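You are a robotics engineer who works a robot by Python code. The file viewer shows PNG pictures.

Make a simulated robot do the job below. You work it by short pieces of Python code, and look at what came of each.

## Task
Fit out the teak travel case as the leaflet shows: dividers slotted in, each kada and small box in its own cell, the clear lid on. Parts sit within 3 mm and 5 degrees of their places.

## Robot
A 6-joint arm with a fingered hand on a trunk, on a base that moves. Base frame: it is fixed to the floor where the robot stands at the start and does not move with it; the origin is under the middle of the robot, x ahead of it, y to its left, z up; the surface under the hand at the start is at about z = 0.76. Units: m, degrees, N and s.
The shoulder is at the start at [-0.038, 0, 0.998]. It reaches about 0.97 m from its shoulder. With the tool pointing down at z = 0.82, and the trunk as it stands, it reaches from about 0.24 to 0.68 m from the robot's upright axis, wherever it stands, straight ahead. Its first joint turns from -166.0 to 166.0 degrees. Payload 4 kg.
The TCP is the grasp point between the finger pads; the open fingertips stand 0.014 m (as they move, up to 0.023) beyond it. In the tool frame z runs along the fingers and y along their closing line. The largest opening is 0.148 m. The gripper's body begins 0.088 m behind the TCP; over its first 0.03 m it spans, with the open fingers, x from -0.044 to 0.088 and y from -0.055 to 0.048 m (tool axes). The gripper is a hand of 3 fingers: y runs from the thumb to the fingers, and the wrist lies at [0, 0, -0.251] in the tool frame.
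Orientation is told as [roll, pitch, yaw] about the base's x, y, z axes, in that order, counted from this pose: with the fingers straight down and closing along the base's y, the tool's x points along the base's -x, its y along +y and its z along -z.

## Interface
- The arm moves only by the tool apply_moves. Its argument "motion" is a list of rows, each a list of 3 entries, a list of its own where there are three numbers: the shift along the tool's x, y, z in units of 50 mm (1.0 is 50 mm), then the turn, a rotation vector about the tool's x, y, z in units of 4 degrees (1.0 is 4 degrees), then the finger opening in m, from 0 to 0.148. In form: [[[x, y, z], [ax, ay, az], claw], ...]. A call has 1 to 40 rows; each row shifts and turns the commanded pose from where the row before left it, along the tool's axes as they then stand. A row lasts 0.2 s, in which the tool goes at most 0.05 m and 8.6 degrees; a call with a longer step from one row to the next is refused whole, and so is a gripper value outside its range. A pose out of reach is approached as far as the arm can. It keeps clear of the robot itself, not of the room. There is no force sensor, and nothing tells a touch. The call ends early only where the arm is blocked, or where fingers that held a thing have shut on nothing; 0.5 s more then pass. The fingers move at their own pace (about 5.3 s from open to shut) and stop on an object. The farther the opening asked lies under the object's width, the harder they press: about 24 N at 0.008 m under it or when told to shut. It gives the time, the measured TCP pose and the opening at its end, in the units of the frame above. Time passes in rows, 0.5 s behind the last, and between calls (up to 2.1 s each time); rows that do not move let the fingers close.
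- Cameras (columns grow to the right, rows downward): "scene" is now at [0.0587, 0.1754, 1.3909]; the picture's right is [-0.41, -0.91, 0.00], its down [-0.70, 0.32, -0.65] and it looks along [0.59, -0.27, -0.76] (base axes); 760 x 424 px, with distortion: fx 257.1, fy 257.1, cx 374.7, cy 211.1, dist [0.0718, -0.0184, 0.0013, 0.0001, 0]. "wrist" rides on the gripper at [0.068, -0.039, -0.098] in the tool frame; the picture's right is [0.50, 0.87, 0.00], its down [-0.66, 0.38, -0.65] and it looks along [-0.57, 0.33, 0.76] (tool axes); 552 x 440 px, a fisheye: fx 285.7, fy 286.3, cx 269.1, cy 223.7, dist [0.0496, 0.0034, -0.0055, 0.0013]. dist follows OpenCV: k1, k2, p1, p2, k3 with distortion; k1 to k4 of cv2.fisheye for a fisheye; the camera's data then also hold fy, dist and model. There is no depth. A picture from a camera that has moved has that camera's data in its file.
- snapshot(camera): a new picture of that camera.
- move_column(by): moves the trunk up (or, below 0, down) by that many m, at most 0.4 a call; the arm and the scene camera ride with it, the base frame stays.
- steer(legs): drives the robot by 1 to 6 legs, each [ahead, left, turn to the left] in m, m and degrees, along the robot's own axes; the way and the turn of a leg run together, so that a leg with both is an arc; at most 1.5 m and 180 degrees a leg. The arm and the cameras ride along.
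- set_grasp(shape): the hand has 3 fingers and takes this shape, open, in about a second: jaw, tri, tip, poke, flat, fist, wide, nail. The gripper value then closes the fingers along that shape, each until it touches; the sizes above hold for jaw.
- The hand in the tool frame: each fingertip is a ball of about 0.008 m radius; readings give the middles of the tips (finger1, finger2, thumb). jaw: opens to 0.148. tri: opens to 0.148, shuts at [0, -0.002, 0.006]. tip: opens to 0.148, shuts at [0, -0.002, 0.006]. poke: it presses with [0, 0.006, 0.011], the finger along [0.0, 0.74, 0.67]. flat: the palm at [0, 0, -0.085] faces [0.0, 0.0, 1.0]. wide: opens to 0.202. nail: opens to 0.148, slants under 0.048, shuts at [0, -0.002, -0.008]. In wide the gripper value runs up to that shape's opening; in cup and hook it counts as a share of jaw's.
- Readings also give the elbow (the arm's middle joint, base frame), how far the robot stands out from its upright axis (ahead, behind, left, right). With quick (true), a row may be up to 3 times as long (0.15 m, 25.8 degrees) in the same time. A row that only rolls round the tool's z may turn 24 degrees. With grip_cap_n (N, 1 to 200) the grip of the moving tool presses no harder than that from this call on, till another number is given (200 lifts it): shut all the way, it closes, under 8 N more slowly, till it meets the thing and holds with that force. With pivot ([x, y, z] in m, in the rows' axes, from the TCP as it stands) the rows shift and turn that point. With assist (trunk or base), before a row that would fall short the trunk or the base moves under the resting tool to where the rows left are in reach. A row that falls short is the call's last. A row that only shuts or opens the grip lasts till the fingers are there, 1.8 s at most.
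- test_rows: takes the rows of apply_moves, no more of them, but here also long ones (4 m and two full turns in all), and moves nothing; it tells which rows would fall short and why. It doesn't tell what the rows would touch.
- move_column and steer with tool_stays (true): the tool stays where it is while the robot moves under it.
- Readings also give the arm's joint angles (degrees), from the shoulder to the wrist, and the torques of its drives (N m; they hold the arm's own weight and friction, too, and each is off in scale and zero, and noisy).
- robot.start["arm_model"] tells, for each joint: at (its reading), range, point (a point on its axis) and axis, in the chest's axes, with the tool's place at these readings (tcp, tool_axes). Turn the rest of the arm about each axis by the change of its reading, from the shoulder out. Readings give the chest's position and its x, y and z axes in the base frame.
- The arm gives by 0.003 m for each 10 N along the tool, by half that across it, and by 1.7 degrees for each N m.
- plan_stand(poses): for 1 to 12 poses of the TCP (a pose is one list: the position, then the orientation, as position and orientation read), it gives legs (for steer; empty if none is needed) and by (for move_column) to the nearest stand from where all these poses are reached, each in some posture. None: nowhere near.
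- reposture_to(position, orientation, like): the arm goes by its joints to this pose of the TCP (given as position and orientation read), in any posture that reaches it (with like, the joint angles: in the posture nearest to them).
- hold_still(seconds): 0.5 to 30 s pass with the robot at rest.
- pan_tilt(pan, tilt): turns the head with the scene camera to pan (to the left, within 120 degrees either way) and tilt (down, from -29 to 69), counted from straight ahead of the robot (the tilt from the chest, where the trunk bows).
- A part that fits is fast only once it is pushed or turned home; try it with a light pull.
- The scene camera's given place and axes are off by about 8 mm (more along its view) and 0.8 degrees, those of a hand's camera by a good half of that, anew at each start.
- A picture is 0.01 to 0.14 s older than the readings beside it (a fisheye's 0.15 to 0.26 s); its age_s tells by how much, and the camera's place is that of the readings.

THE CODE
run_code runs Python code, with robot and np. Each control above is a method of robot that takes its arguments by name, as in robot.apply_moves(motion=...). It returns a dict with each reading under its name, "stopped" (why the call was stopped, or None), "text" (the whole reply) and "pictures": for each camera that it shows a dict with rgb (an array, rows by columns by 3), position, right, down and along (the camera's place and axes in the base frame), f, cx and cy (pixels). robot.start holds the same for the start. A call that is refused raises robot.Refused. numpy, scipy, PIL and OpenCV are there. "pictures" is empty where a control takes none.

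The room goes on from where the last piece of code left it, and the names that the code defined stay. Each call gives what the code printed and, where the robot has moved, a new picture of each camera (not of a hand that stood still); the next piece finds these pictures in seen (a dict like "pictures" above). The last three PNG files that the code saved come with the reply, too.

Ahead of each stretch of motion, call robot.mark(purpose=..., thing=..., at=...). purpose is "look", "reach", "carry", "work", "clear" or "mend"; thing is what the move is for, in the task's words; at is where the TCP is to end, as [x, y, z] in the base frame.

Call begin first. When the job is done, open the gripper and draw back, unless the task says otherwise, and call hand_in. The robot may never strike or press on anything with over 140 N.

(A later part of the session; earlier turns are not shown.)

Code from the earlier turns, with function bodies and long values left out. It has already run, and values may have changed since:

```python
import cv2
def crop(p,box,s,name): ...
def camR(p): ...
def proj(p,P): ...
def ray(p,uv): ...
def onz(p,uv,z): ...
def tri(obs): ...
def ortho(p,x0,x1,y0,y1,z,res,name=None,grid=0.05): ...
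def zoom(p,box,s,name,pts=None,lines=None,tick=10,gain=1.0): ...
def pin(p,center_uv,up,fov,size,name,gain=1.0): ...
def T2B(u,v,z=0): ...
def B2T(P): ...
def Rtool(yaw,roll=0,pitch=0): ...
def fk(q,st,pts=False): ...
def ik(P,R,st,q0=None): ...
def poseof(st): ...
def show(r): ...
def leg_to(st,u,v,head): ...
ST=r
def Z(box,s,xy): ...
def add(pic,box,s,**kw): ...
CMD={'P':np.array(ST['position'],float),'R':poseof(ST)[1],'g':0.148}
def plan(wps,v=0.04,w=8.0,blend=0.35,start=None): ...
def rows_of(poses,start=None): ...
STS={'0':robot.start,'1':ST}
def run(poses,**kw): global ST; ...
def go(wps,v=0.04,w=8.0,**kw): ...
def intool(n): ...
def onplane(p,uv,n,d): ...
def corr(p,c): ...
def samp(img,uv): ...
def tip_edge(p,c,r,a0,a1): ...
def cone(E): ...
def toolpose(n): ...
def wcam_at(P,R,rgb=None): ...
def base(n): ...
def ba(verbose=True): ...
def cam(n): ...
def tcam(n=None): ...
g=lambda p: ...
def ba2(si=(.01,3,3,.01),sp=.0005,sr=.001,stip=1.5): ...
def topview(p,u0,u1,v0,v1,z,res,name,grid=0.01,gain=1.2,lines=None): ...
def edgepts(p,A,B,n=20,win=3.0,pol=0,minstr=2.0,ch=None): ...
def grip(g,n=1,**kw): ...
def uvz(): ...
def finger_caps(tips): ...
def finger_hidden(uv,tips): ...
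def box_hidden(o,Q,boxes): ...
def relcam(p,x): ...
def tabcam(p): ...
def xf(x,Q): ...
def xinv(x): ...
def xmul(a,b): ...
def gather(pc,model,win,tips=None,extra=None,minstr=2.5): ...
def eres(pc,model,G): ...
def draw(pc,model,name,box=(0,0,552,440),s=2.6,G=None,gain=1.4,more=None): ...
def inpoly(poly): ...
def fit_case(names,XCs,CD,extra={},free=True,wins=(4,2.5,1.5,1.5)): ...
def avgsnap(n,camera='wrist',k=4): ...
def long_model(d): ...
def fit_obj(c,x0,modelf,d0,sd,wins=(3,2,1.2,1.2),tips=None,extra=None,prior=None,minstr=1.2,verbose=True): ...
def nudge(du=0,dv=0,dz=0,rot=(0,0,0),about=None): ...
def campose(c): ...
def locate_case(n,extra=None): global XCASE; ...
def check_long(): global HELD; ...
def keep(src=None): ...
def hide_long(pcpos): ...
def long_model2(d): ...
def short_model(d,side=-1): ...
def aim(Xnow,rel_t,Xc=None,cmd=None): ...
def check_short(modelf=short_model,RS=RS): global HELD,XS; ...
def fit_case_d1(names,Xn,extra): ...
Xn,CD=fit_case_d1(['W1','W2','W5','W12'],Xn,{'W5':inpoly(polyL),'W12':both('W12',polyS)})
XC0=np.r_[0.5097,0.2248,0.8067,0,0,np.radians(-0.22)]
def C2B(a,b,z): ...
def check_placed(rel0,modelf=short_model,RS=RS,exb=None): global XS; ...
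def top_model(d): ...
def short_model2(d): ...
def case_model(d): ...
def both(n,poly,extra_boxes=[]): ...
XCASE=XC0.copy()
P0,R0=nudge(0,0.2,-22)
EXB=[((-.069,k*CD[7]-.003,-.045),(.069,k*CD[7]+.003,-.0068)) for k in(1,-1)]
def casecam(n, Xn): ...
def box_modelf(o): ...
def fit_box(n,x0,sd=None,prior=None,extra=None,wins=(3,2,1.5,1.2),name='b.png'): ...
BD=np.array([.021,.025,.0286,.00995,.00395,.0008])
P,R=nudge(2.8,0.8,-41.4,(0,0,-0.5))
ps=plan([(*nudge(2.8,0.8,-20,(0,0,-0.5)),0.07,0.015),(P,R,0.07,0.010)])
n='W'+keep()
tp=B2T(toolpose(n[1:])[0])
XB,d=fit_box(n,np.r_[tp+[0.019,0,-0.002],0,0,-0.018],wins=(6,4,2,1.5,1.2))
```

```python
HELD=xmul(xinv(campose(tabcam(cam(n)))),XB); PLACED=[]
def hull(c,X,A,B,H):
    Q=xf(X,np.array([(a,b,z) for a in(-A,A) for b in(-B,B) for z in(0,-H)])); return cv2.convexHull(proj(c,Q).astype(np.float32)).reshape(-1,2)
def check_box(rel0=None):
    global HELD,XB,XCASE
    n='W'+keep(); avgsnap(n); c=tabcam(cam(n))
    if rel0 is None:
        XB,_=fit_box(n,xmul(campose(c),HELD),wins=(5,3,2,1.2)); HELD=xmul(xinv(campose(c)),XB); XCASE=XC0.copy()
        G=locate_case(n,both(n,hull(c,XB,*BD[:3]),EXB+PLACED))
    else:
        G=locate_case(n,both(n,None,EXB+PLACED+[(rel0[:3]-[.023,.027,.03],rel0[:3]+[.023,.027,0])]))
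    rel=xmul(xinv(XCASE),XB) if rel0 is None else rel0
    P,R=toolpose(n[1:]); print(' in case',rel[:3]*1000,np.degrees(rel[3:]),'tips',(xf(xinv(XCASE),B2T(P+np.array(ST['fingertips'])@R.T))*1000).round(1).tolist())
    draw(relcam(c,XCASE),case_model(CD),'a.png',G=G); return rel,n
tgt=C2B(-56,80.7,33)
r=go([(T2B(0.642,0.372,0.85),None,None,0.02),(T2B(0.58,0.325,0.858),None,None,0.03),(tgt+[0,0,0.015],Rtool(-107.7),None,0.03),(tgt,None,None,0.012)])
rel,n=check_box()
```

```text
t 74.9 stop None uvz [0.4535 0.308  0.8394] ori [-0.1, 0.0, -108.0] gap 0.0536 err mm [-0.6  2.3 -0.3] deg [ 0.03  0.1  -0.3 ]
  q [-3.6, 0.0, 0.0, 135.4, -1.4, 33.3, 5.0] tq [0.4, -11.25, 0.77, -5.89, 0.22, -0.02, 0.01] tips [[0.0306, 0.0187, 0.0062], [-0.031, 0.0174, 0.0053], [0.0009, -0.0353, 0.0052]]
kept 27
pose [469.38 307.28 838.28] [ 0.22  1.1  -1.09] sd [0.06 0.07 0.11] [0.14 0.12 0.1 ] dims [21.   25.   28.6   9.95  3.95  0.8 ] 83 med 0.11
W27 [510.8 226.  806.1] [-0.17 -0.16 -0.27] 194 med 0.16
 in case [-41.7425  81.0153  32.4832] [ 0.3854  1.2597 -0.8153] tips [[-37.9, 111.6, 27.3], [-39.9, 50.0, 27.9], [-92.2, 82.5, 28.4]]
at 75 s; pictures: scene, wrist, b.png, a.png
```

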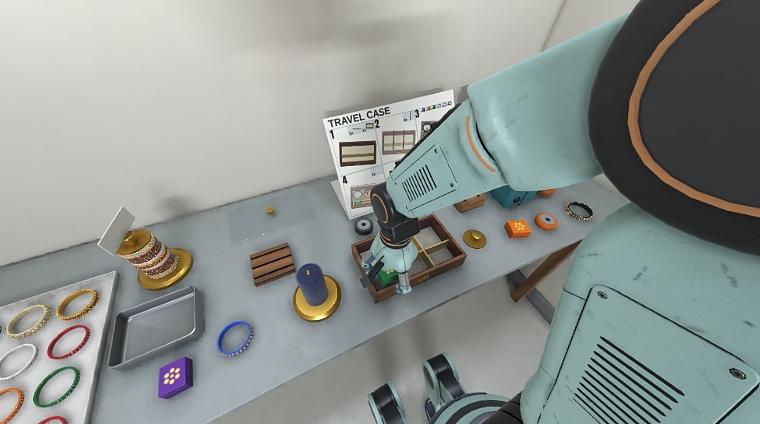

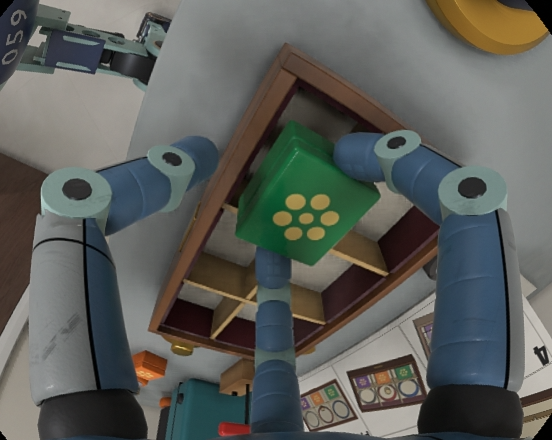

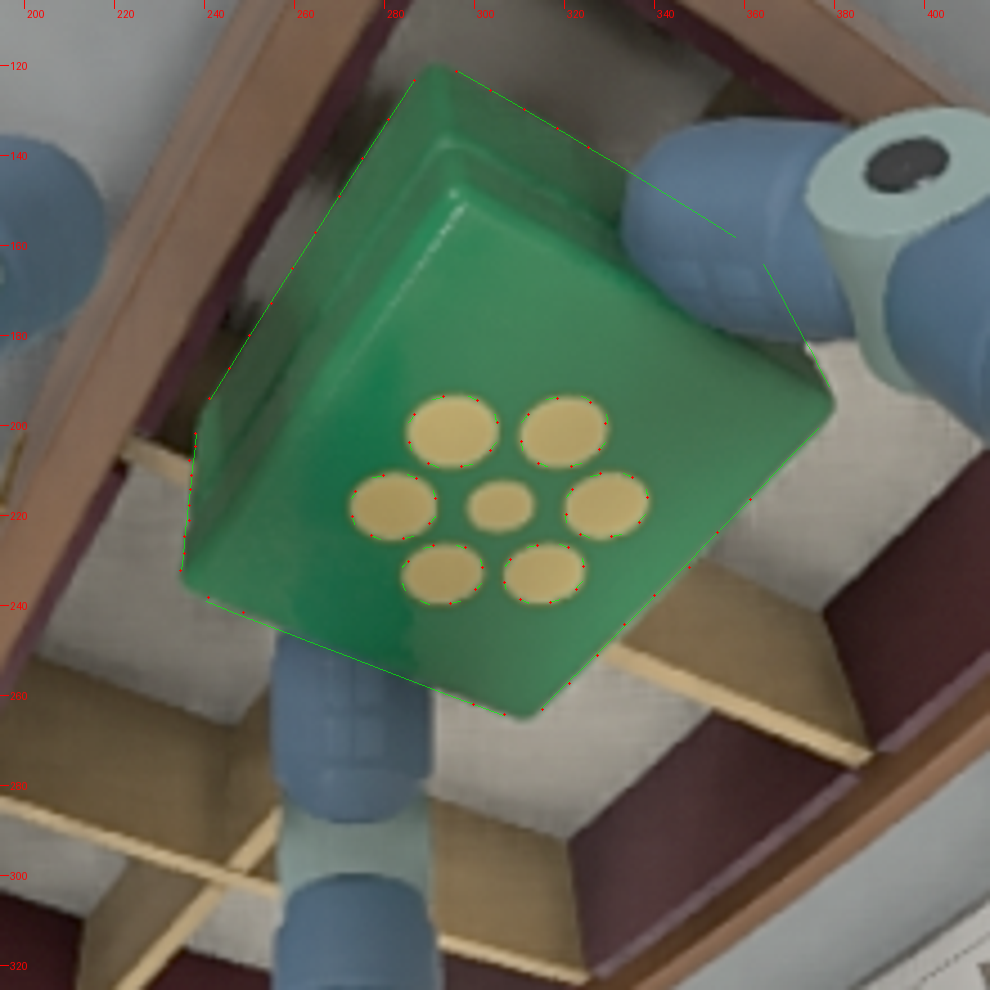

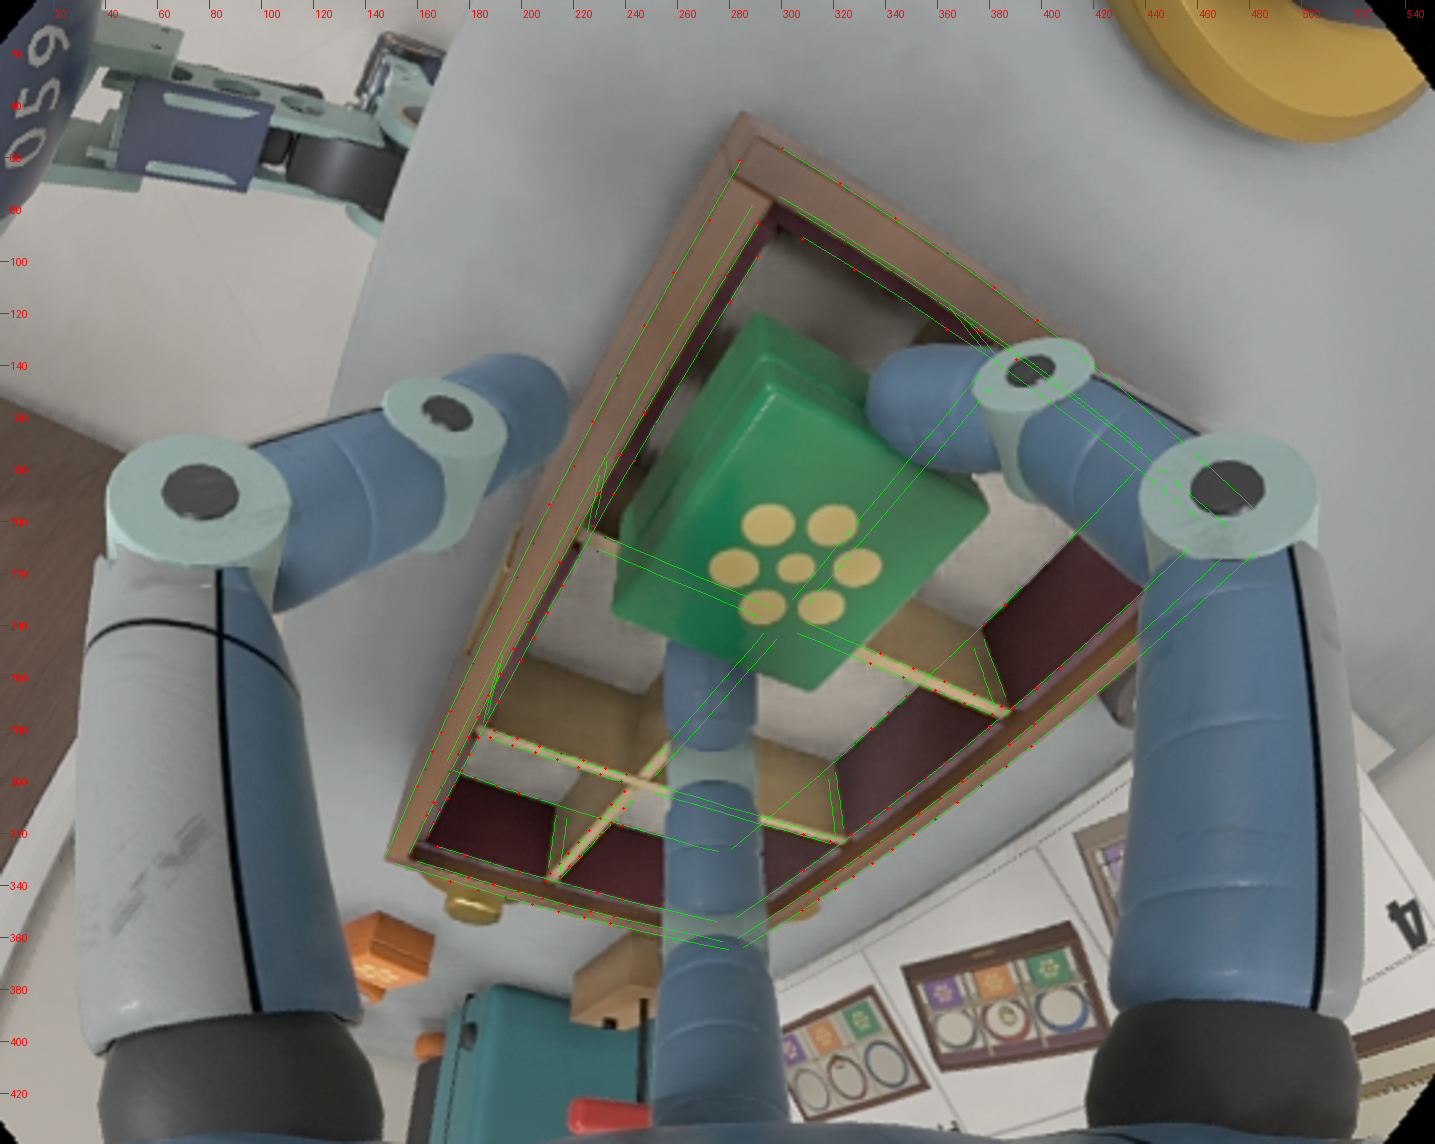

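```python
P,R=aim(XB,np.r_[-.0403,.0807,.007,0,0,0]); print(B2T(P-CMD['P'])*1000)
r=go([(P,R,None,0.007)]); rel,n=check_box()
if abs(rel[0]+.0403)<.0016 and abs(rel[1]-.0807)<.0016:
    robot.mark(purpose='clear',thing='green box',at=(P+[0,0,0.03]).tolist())
    r=grip(0.063); rel,n=check_box(np.r_[-.0403,.0807,-.0122,0,0,0])
    draw(relcam(tabcam(cam(n)),xmul(XCASE,rel)),box_modelf(np.array([-.05,.06,.1]))(BD),'b.png',box=(180,70,420,290),s=4.5)
```

```text
[  1.5083  -0.6084 -25.8034]
t 76.6 stop None uvz [0.4567 0.304  0.8137] ori [1.5, -0.1, -107.0] gap 0.0535 err mm [ 1.2 -1.1 -0.2] deg [ 0.2  -0.32 -0.11]
  q [-3.3, 3.3, 0.0, 137.2, -2.0, 26.7, 4.3] tq [0.44, -11.57, 0.42, -4.99, 0.16, -0.17, 0.01] tips [[0.0306, 0.0187, 0.0062], [-0.0295, 0.0166, 0.0061], [0.0009, -0.0353, 0.0052]]
kept 28
pose [472.03 304.69 812.5 ] [-0.67 -0.79  0.18] sd [0.09 0.1  0.16] [0.16 0.14 0.17] dims [21.   25.   28.6   9.95  3.95  0.8 ] 82 med 0.22
W28 [511.2 224.6 806. ] [-0.2  -0.27 -0.48] 167 med 0.18
 in case [-39.8492  79.7751   6.9849] [-0.4743 -0.5272  0.6664] tips [[-36.4, 109.8, 1.4], [-38.0, 49.7, 1.3], [-90.2, 79.6, 1.2]]
t 77.5 stop None uvz [0.4565 0.304  0.8138] ori [1.4, -0.2, -107.0] gap 0.0615 err mm [ 0.9 -1.1 -0.1] deg [ 0.14 -0.19 -0.11]
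  q [-3.3, 3.3, 0.0, 137.2, -2.0, 26.7, 4.3] tq [0.54, -11.66, 0.51, -5.45, 0.07, -0.26, -0.04] tips [[0.031, 0.0189, 0.0041], [-0.0309, 0.0204, 0.0049], [0.0005, -0.0394, 0.0062]]
kept 29
W29 [511.4 224.9 806.4] [-0.08  0.04 -0.3 ] 177 med 0.16
 in case [-40.3  80.7 -12.2] [0. 0. 0.] tips [[-36.3, 110.0, 2.7], [-34.5, 48.1, 2.0], [-94.4, 79.1, -0.8]]
at 77 s; pictures: scene, wrist, a.png, b.png
```

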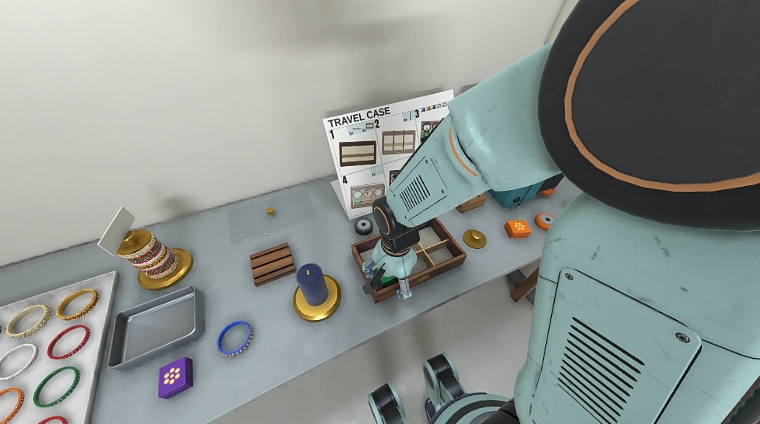

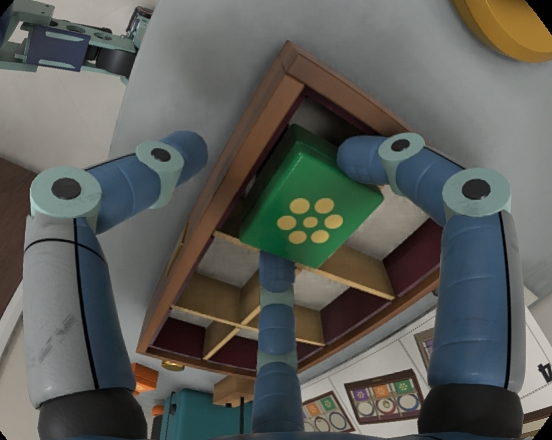

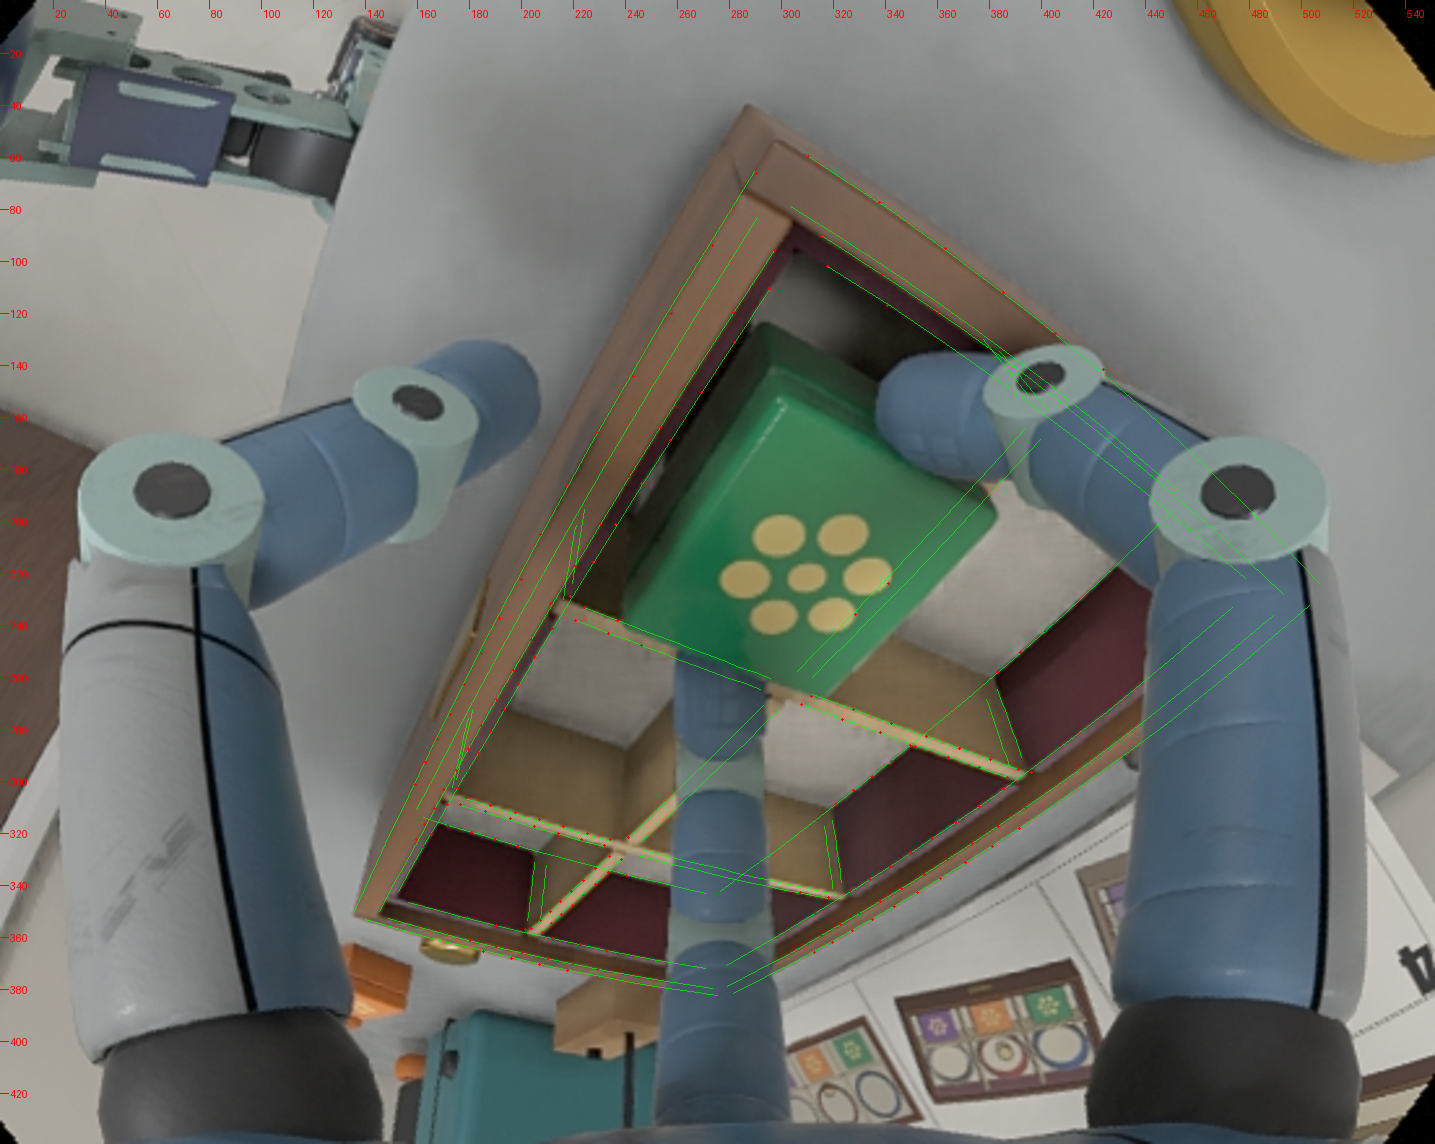

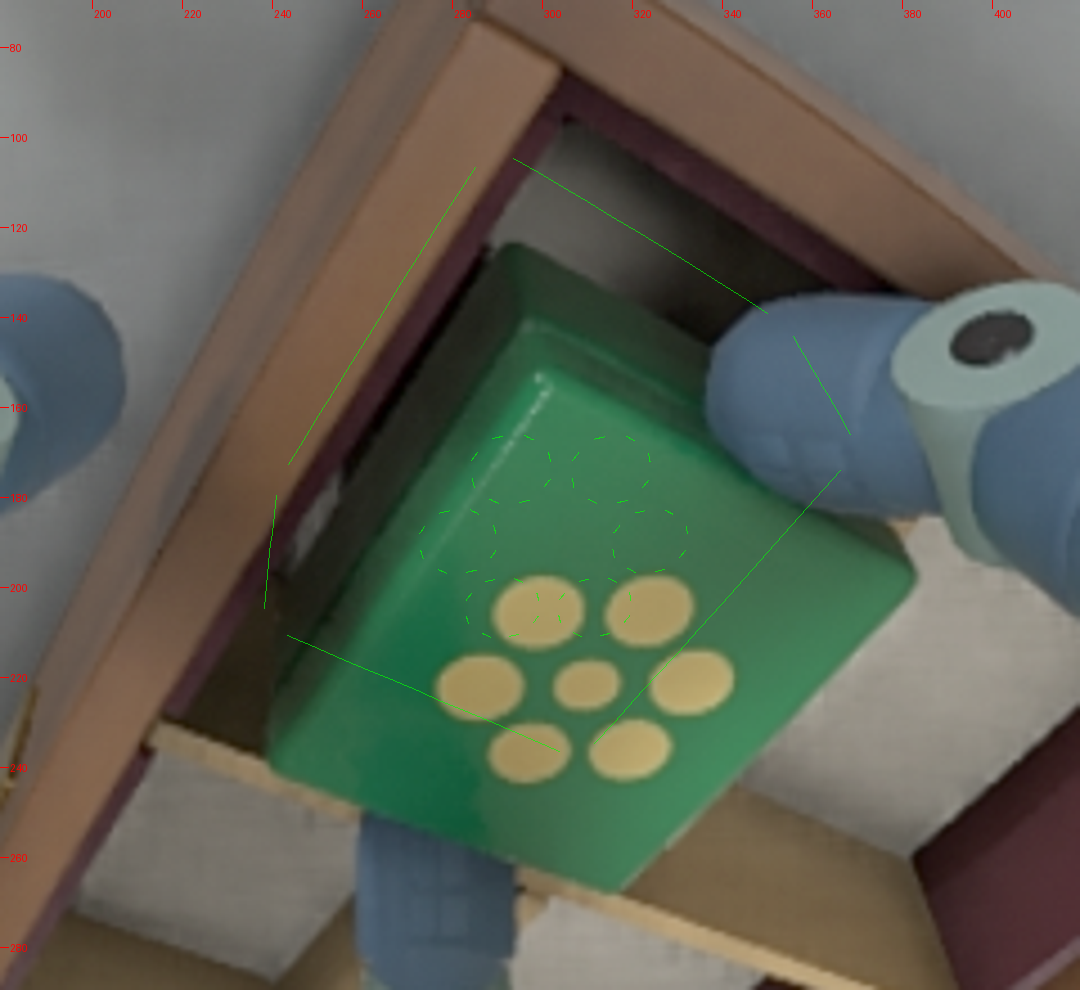

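```python
sn=robot.snapshot(camera='wrist'); print(sn['text']); zoom(sn['pictures']['wrist'],(120,40,520,340),3,'a.png',gain=1.4)
XB,_=fit_box('W29',xmul(campose(tabcam(cam('W29'))),HELD),wins=(5,3,2,1.2)); rel=xmul(xinv(XCASE),XB); print(rel[:3]*1000,np.degrees(rel[3:]))
print(ST['text'])
```

```text
taken
pose [473.91 303.93 813.24] [-0.12  0.29  0.72] sd [0.08 0.08 0.12] [0.17 0.13 0.13] dims [21.   25.   28.6   9.95  3.95  0.8 ] 77 med 0.13
[-37.938   78.8038   6.9051] [-0.0413  0.2497  1.0178]
time_s: 77.5
position: [0.5254, 0.1573, 0.8138]
orientation: [1.4, -0.2, -107.0]
finger_gap: 0.0615
shape: jaw
fingertips: [[0.031, 0.0189, 0.0041], [-0.0309, 0.0204, 0.0049], [0.0005, -0.0394, 0.0062]]
joint angles: [-3.3, 3.3, 0.0, 137.2, -2.0, 26.7, 4.3]
joint torques: [0.54, -11.66, 0.51, -5.45, 0.07, -0.26, -0.04]
elbow: [0.3312, 0.2082, 1.3505]
joints allow a turn about the tool's z of: [170.0, -170.0]
trunk travel left (down, up): [-0.148, 0.169]
robot x, y, heading: [0.238, 0.232, -17.8]
stands out: [0.342, 0.316, 0.356, 0.26]
chest position: [0.1742, 0.2519, 1.0052]
chest axes: [[0.9343, -0.2972, -0.1968], [0.3031, 0.953, 0.0], [0.1876, -0.0596, 0.9804]]
head pan, tilt: [-24.4, 49.8]
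at 77 s; pictures: a.png, b.png
```

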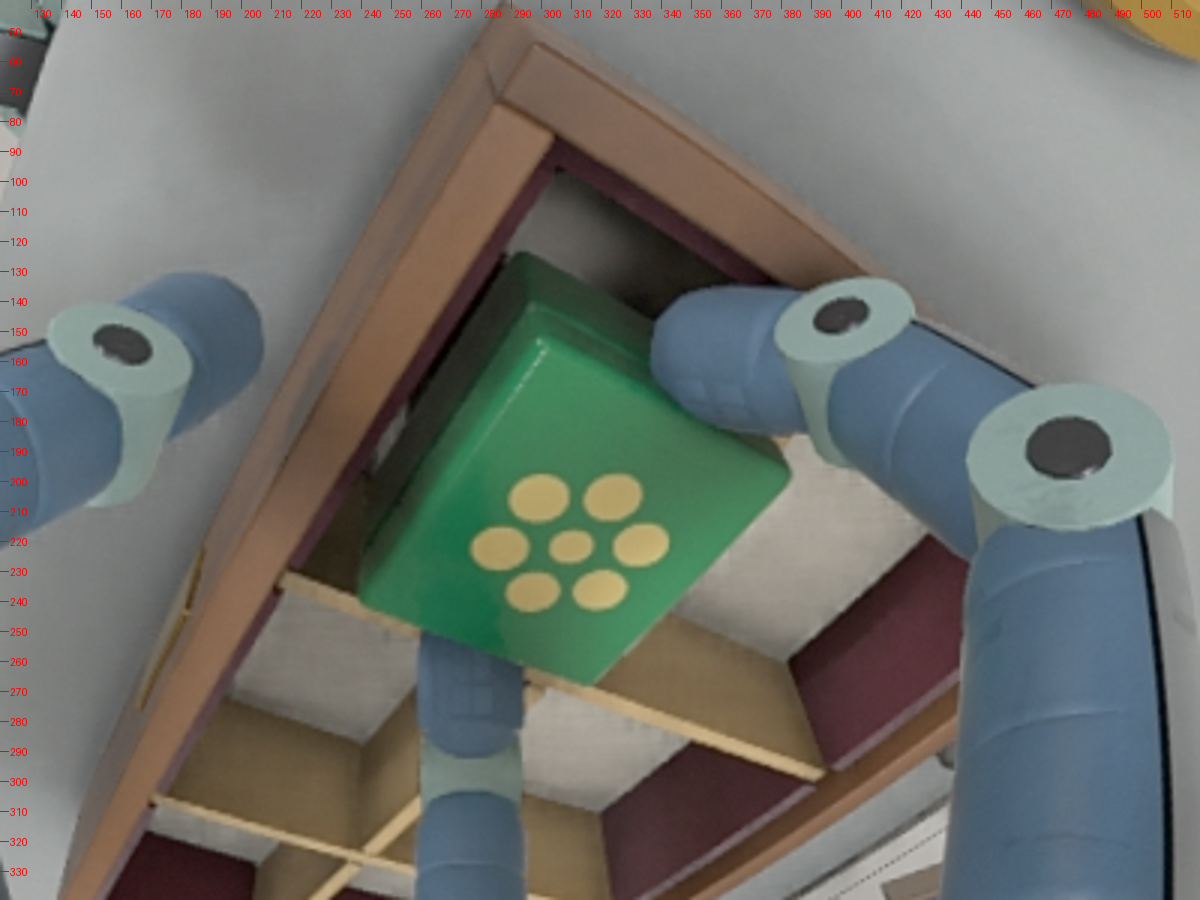

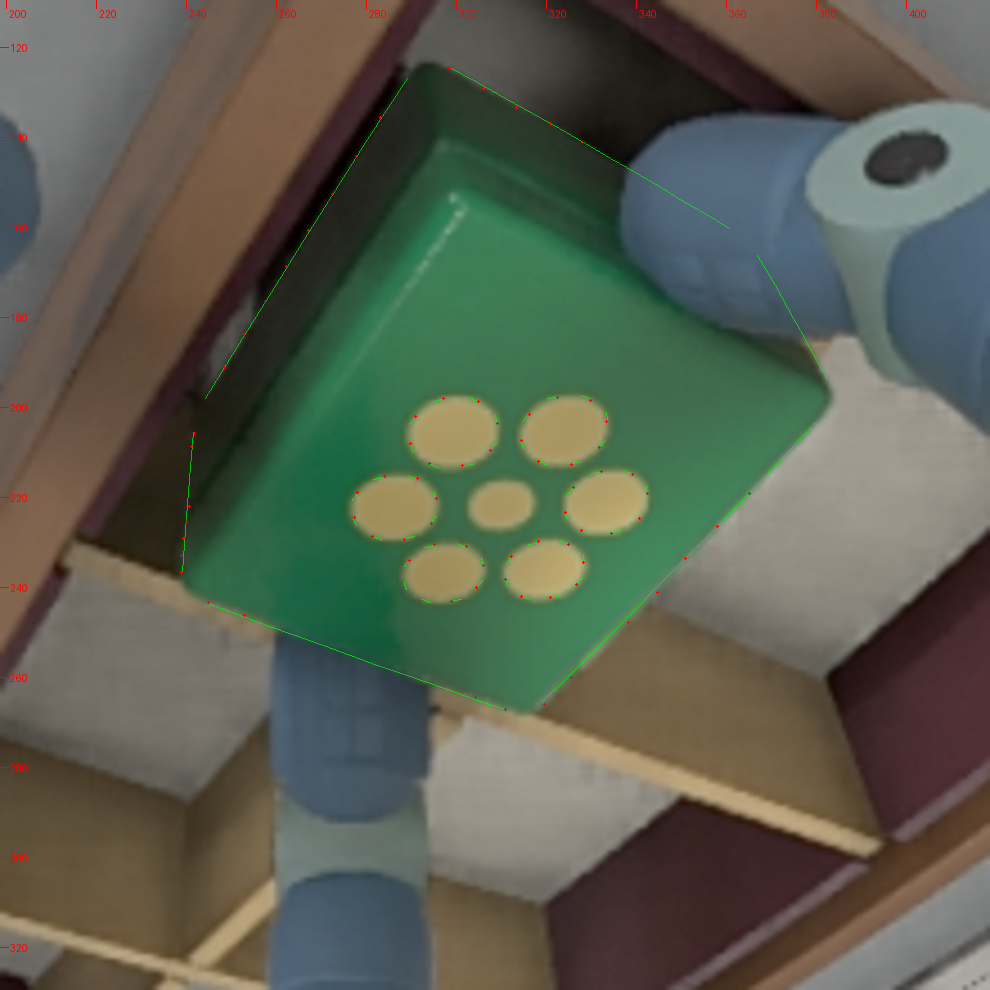

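```python
P,R=nudge(-2.8,1.6,0.8)
r=run([(P,R,0.063),(P,R,0.063),(P,R,0.068)])
rel,n=check_box(np.r_[-.0403,.0807,-.0122,0,0,0])
draw(relcam(tabcam(cam(n)),xmul(XCASE,rel)),box_modelf(np.array([-.05,.06,.1]))(BD),'b.png',box=(180,70,420,290),s=4.5)
```

```text
t 78.8 stop None uvz [0.4531 0.3061 0.8151] ori [1.4, -0.2, -107.0] gap 0.0655 err mm [ 0.4 -0.7  0.4] deg [ 0.14 -0.19 -0.11]
  q [-3.7, 2.9, 0.0, 137.7, -2.2, 26.7, 4.9] tq [0.48, -11.12, 0.59, -5.14, 0.21, -0.21, 0.02] tips [[0.0324, 0.0213, 0.0047], [-0.0334, 0.021, 0.0057], [0.0007, -0.0425, 0.006]]
kept 30
W30 [510.4 224.6 807.5] [-0.05 -0.   -0.21] 185 med 0.13
 in case [-40.3  80.7 -12.2] [0. 0. 0.] tips [[-36.8, 113.4, 3.3], [-36.7, 47.6, 2.3], [-100.4, 81.3, 0.5]]
at 79 s; pictures: scene, wrist, a.png, b.png
```

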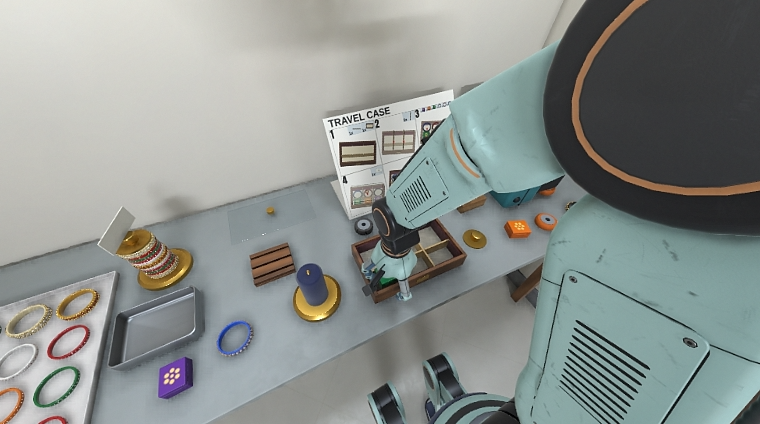

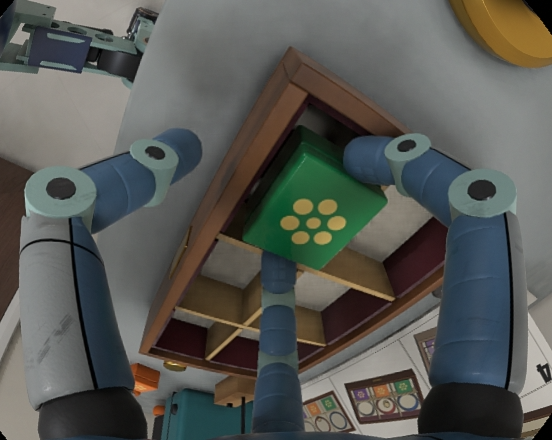

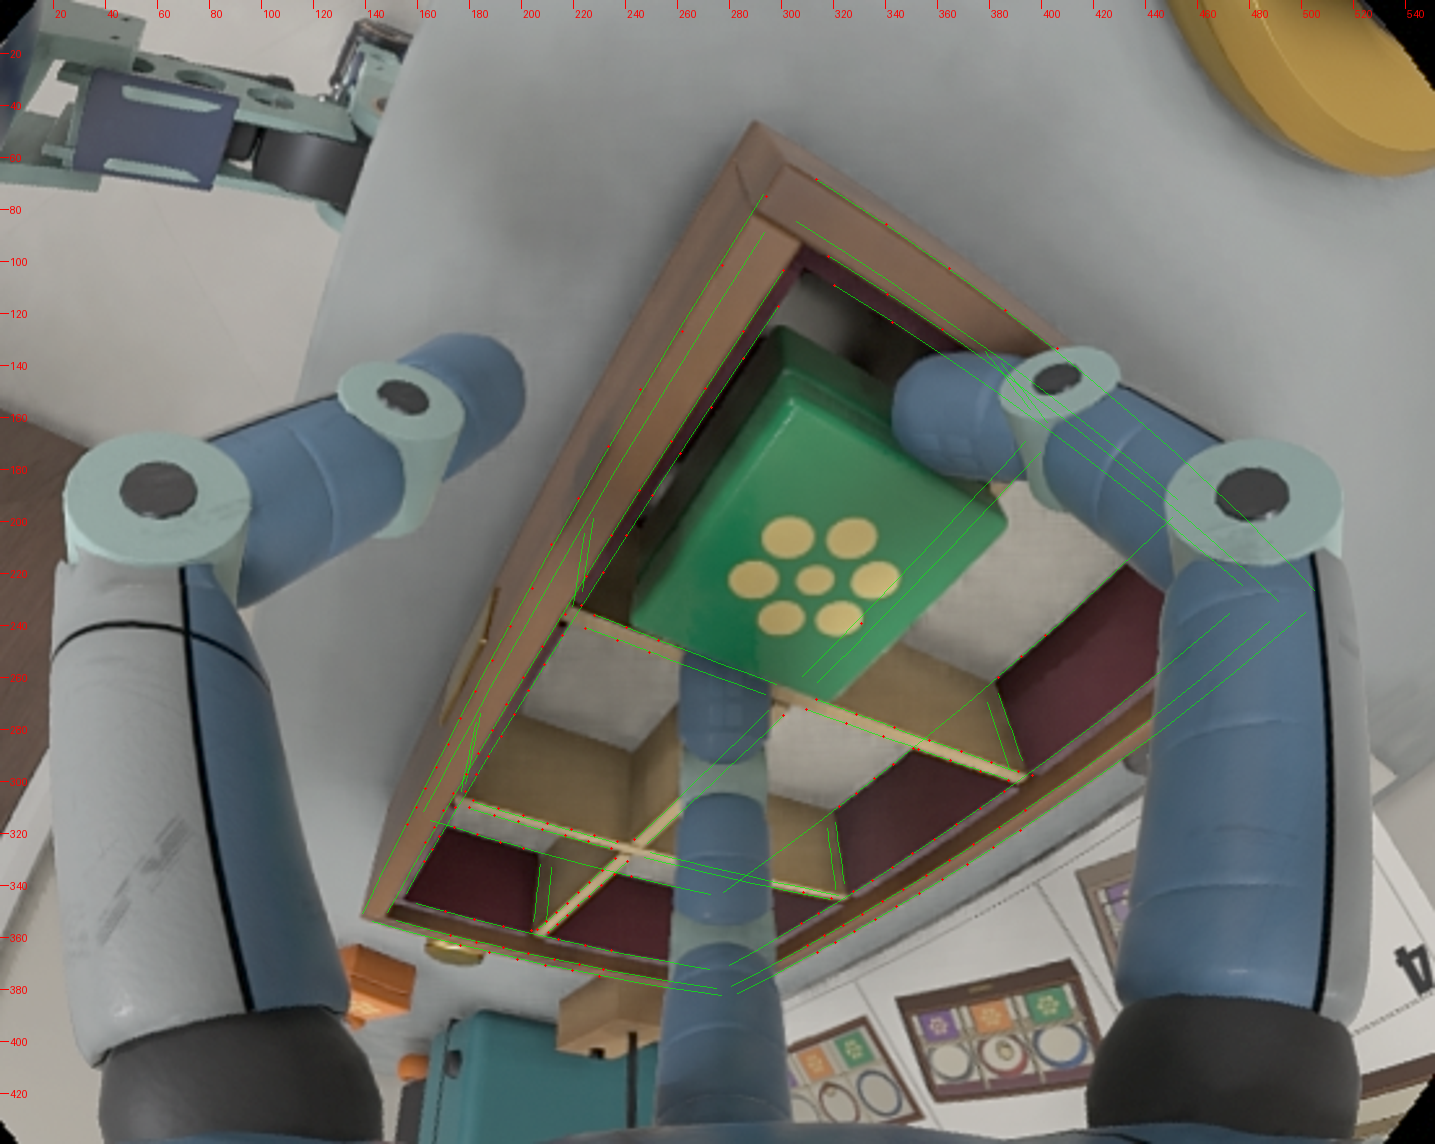

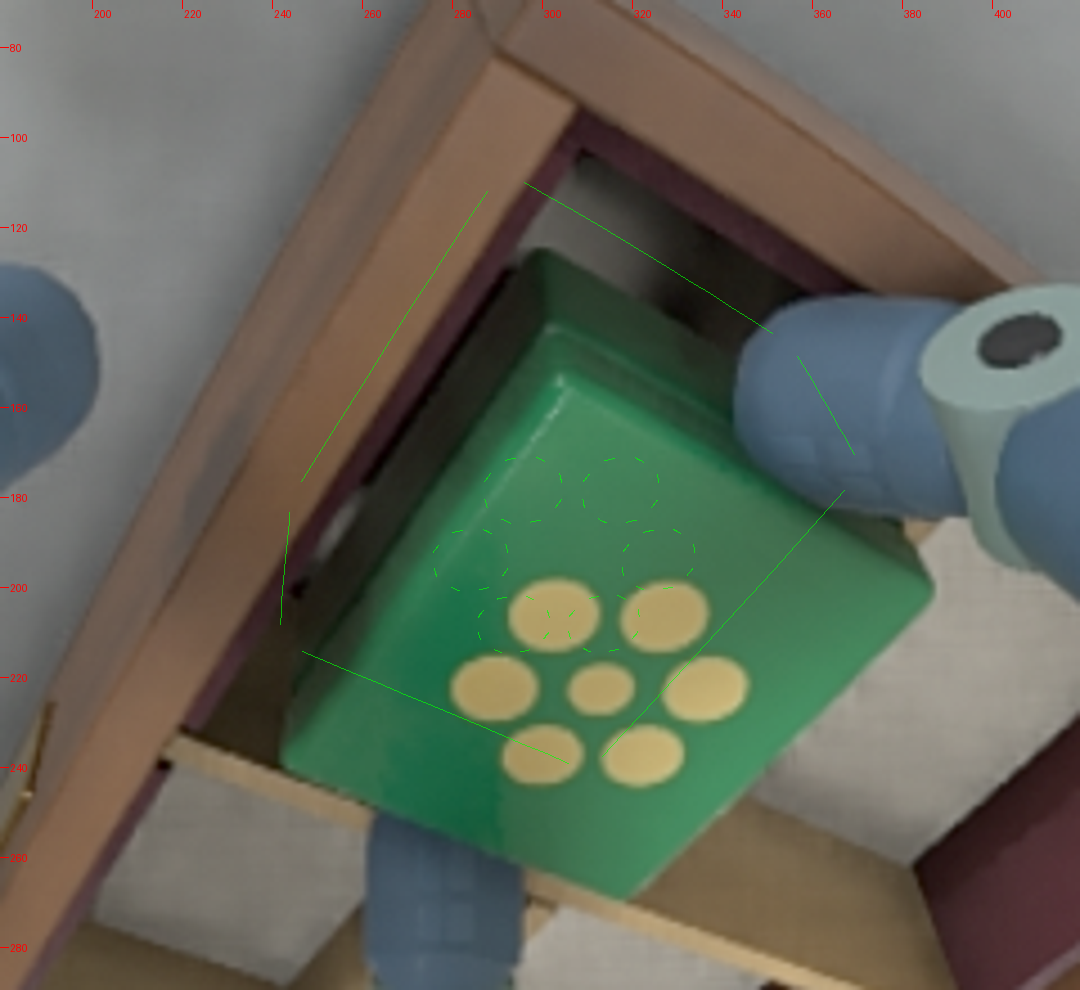

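```python
XB,_=fit_box('W30',xmul(XCASE,np.r_[-.0392,.0803,.0075,0,0,0]),wins=(5,3,2,1.2)); rel=xmul(xinv(XCASE),XB); print(rel[:3]*1000,np.degrees(rel[3:]))
P,R=nudge(np.clip(-41-rel[0]*1000,-3,0),0,1.5)
r=run([(P,R,0.068),(P,R,0.072)])
rel,n=check_box(np.r_[-.0403,.0807,-.0122,0,0,0])
draw(relcam(tabcam(cam(n)),xmul(XCASE,rel)),box_modelf(np.array([-.05,.06,.1]))(BD),'b.png',box=(180,70,420,290),s=4.5)
```

```text
pose [471.5  305.71 815.34] [ 0.56 -1.99  0.41] sd [0.07 0.07 0.11] [0.15 0.12 0.13] dims [21.   25.   28.6   9.95  3.95  0.8 ] 80 med 0.12
[-39.2362  80.9224   7.9484] [ 0.612  -1.9876  0.6197]
t 80.0 stop None uvz [0.4512 0.3045 0.8176] ori [1.6, -0.2, -106.9] gap 0.0707 err mm [ 0.2 -2.2  1.4] deg [ 0.08 -0.38 -0.01]
  q [-3.6, 2.3, 0.0, 138.0, -2.1, 26.9, 4.7] tq [0.06, -11.49, 0.71, -5.28, 0.46, -0.36, -0.05] tips [[0.0358, 0.0206, 0.0063], [-0.0376, 0.0215, 0.0061], [-0.0002, -0.0442, 0.0062]]
kept 31
W31 [511.5 224.5 807.6] [-0.16 -0.06 -0.26] 198 med 0.13
 in case [-40.3  80.7 -12.2] [0. 0. 0.] tips [[-39.9, 116.1, 4.0], [-38.6, 42.7, 4.2], [-104.5, 79.8, 2.5]]
at 80 s; pictures: scene, wrist, a.png, b.png
```

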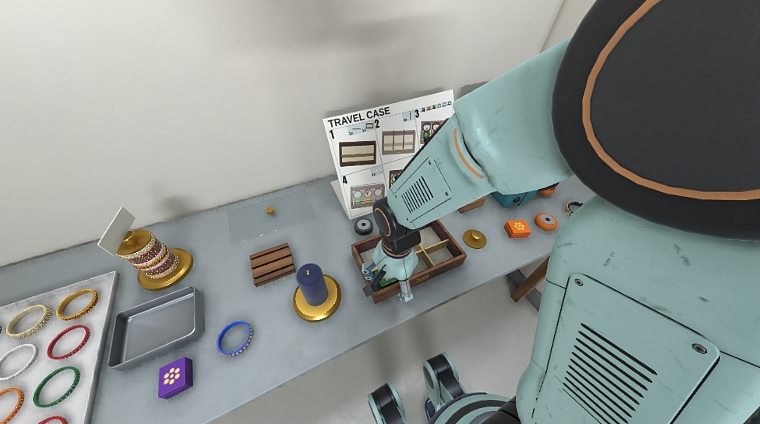

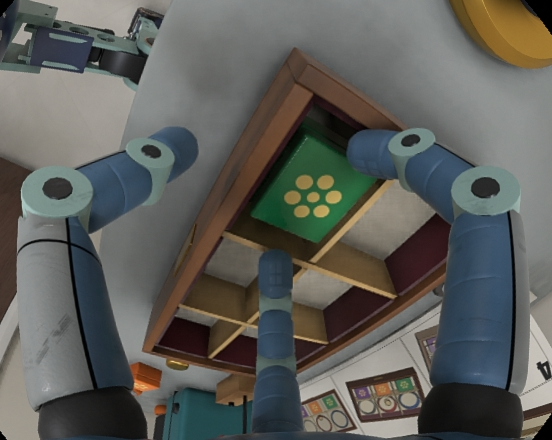

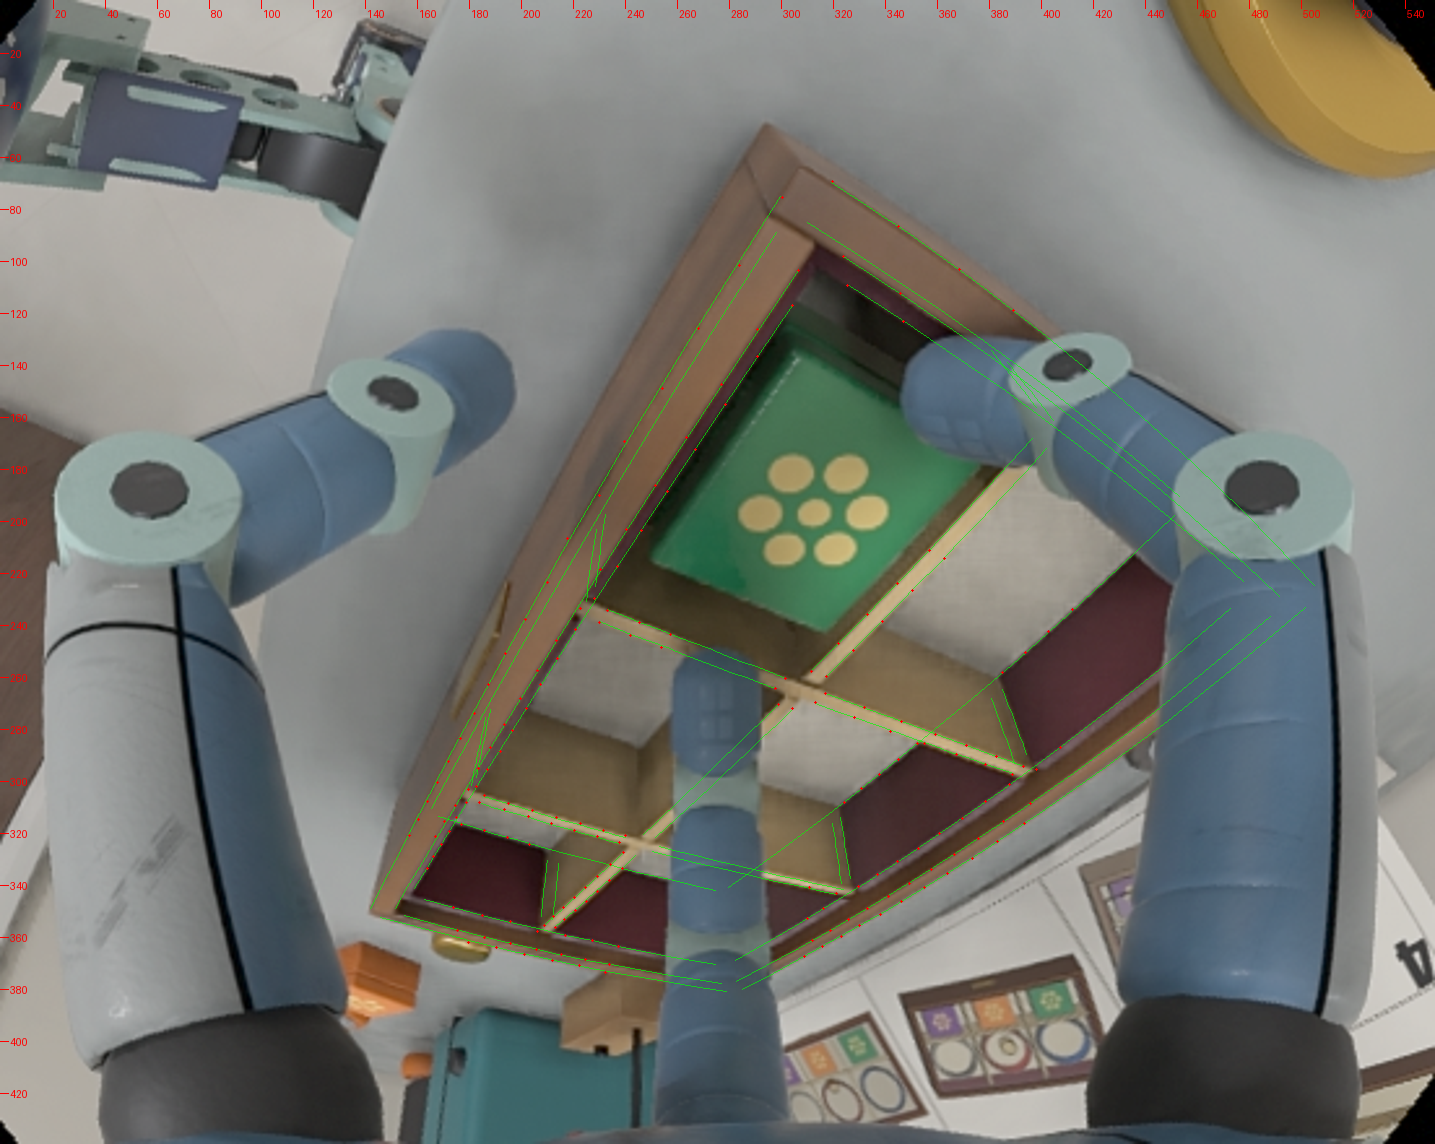

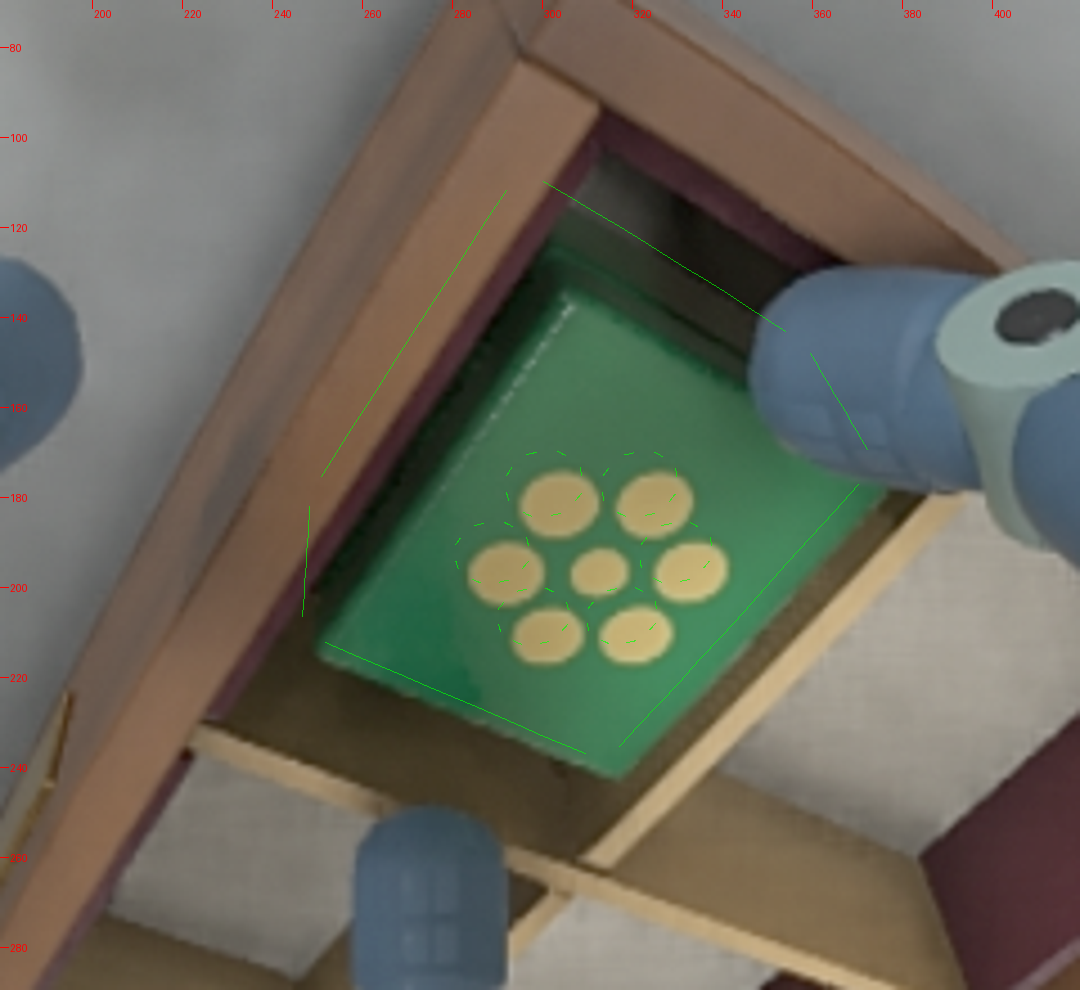

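```python
def placed_box(n,cell):
    c=relcam(tabcam(cam(n)),XCASE); o=c['position']; bx=case_model(CD)[1]+EXB+[((CD[6]-.003,-.123,-.045),(CD[6]+.003,.123,-.0068))]
    # coarse: centroid of the flower
    a,b=np.meshgrid(np.arange(-.019,.019,.0004),np.arange(-.022,.022,.0004),indexing='ij'); Q=np.stack([a+cell[0],b+cell[1],a*0-.0115],-1)
    v=samp(c['rgb'],proj(c,Q))[...,:2].min(-1); m=v>(np.percentile(v,30)+np.percentile(v,95))/2
    r0=np.r_[Q[m].mean(0)[:2],-.0122,0,0,0]
    X,_=fit_box(n,xmul(XCASE,r0),wins=(4,3,2,1.2),extra=lambda Q,uv:box_hidden(o,xf(r0,Q),bx)|(Q[:,2]<-.002),prior=np.r_[1,1,.0005,.003,.003,1])
    rel=xmul(xinv(XCASE),X); print('box off centre mm',((rel[:2]-cell)*1000).round(2),'z',round(rel[2]*1000,1),np.degrees(rel[3:]).round(2)); return rel
CELL={'green':np.array([-.0403,.0807]),'orange':np.array([-.0403,0]),'purple':np.array([-.0403,-.0807]),'blue':np.array([.0269,.0807]),'red':np.array([.0269,0]),'black':np.array([.0269,-.0807])}
RG=placed_box(n,CELL['green'])
```

```text
pose [473.38 305.1  797.42] [-0.57  0.12 -0.12] sd [0.19 0.19 0.34] [0.29 0.25 0.19] dims [21.   25.   28.6   9.95  3.95  0.8 ] 58 med 0.08
box off centre mm [ 1.78 -0.27] z -9.9 [-0.42  0.17  0.14]
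at 80 s; pictures: b.png
```

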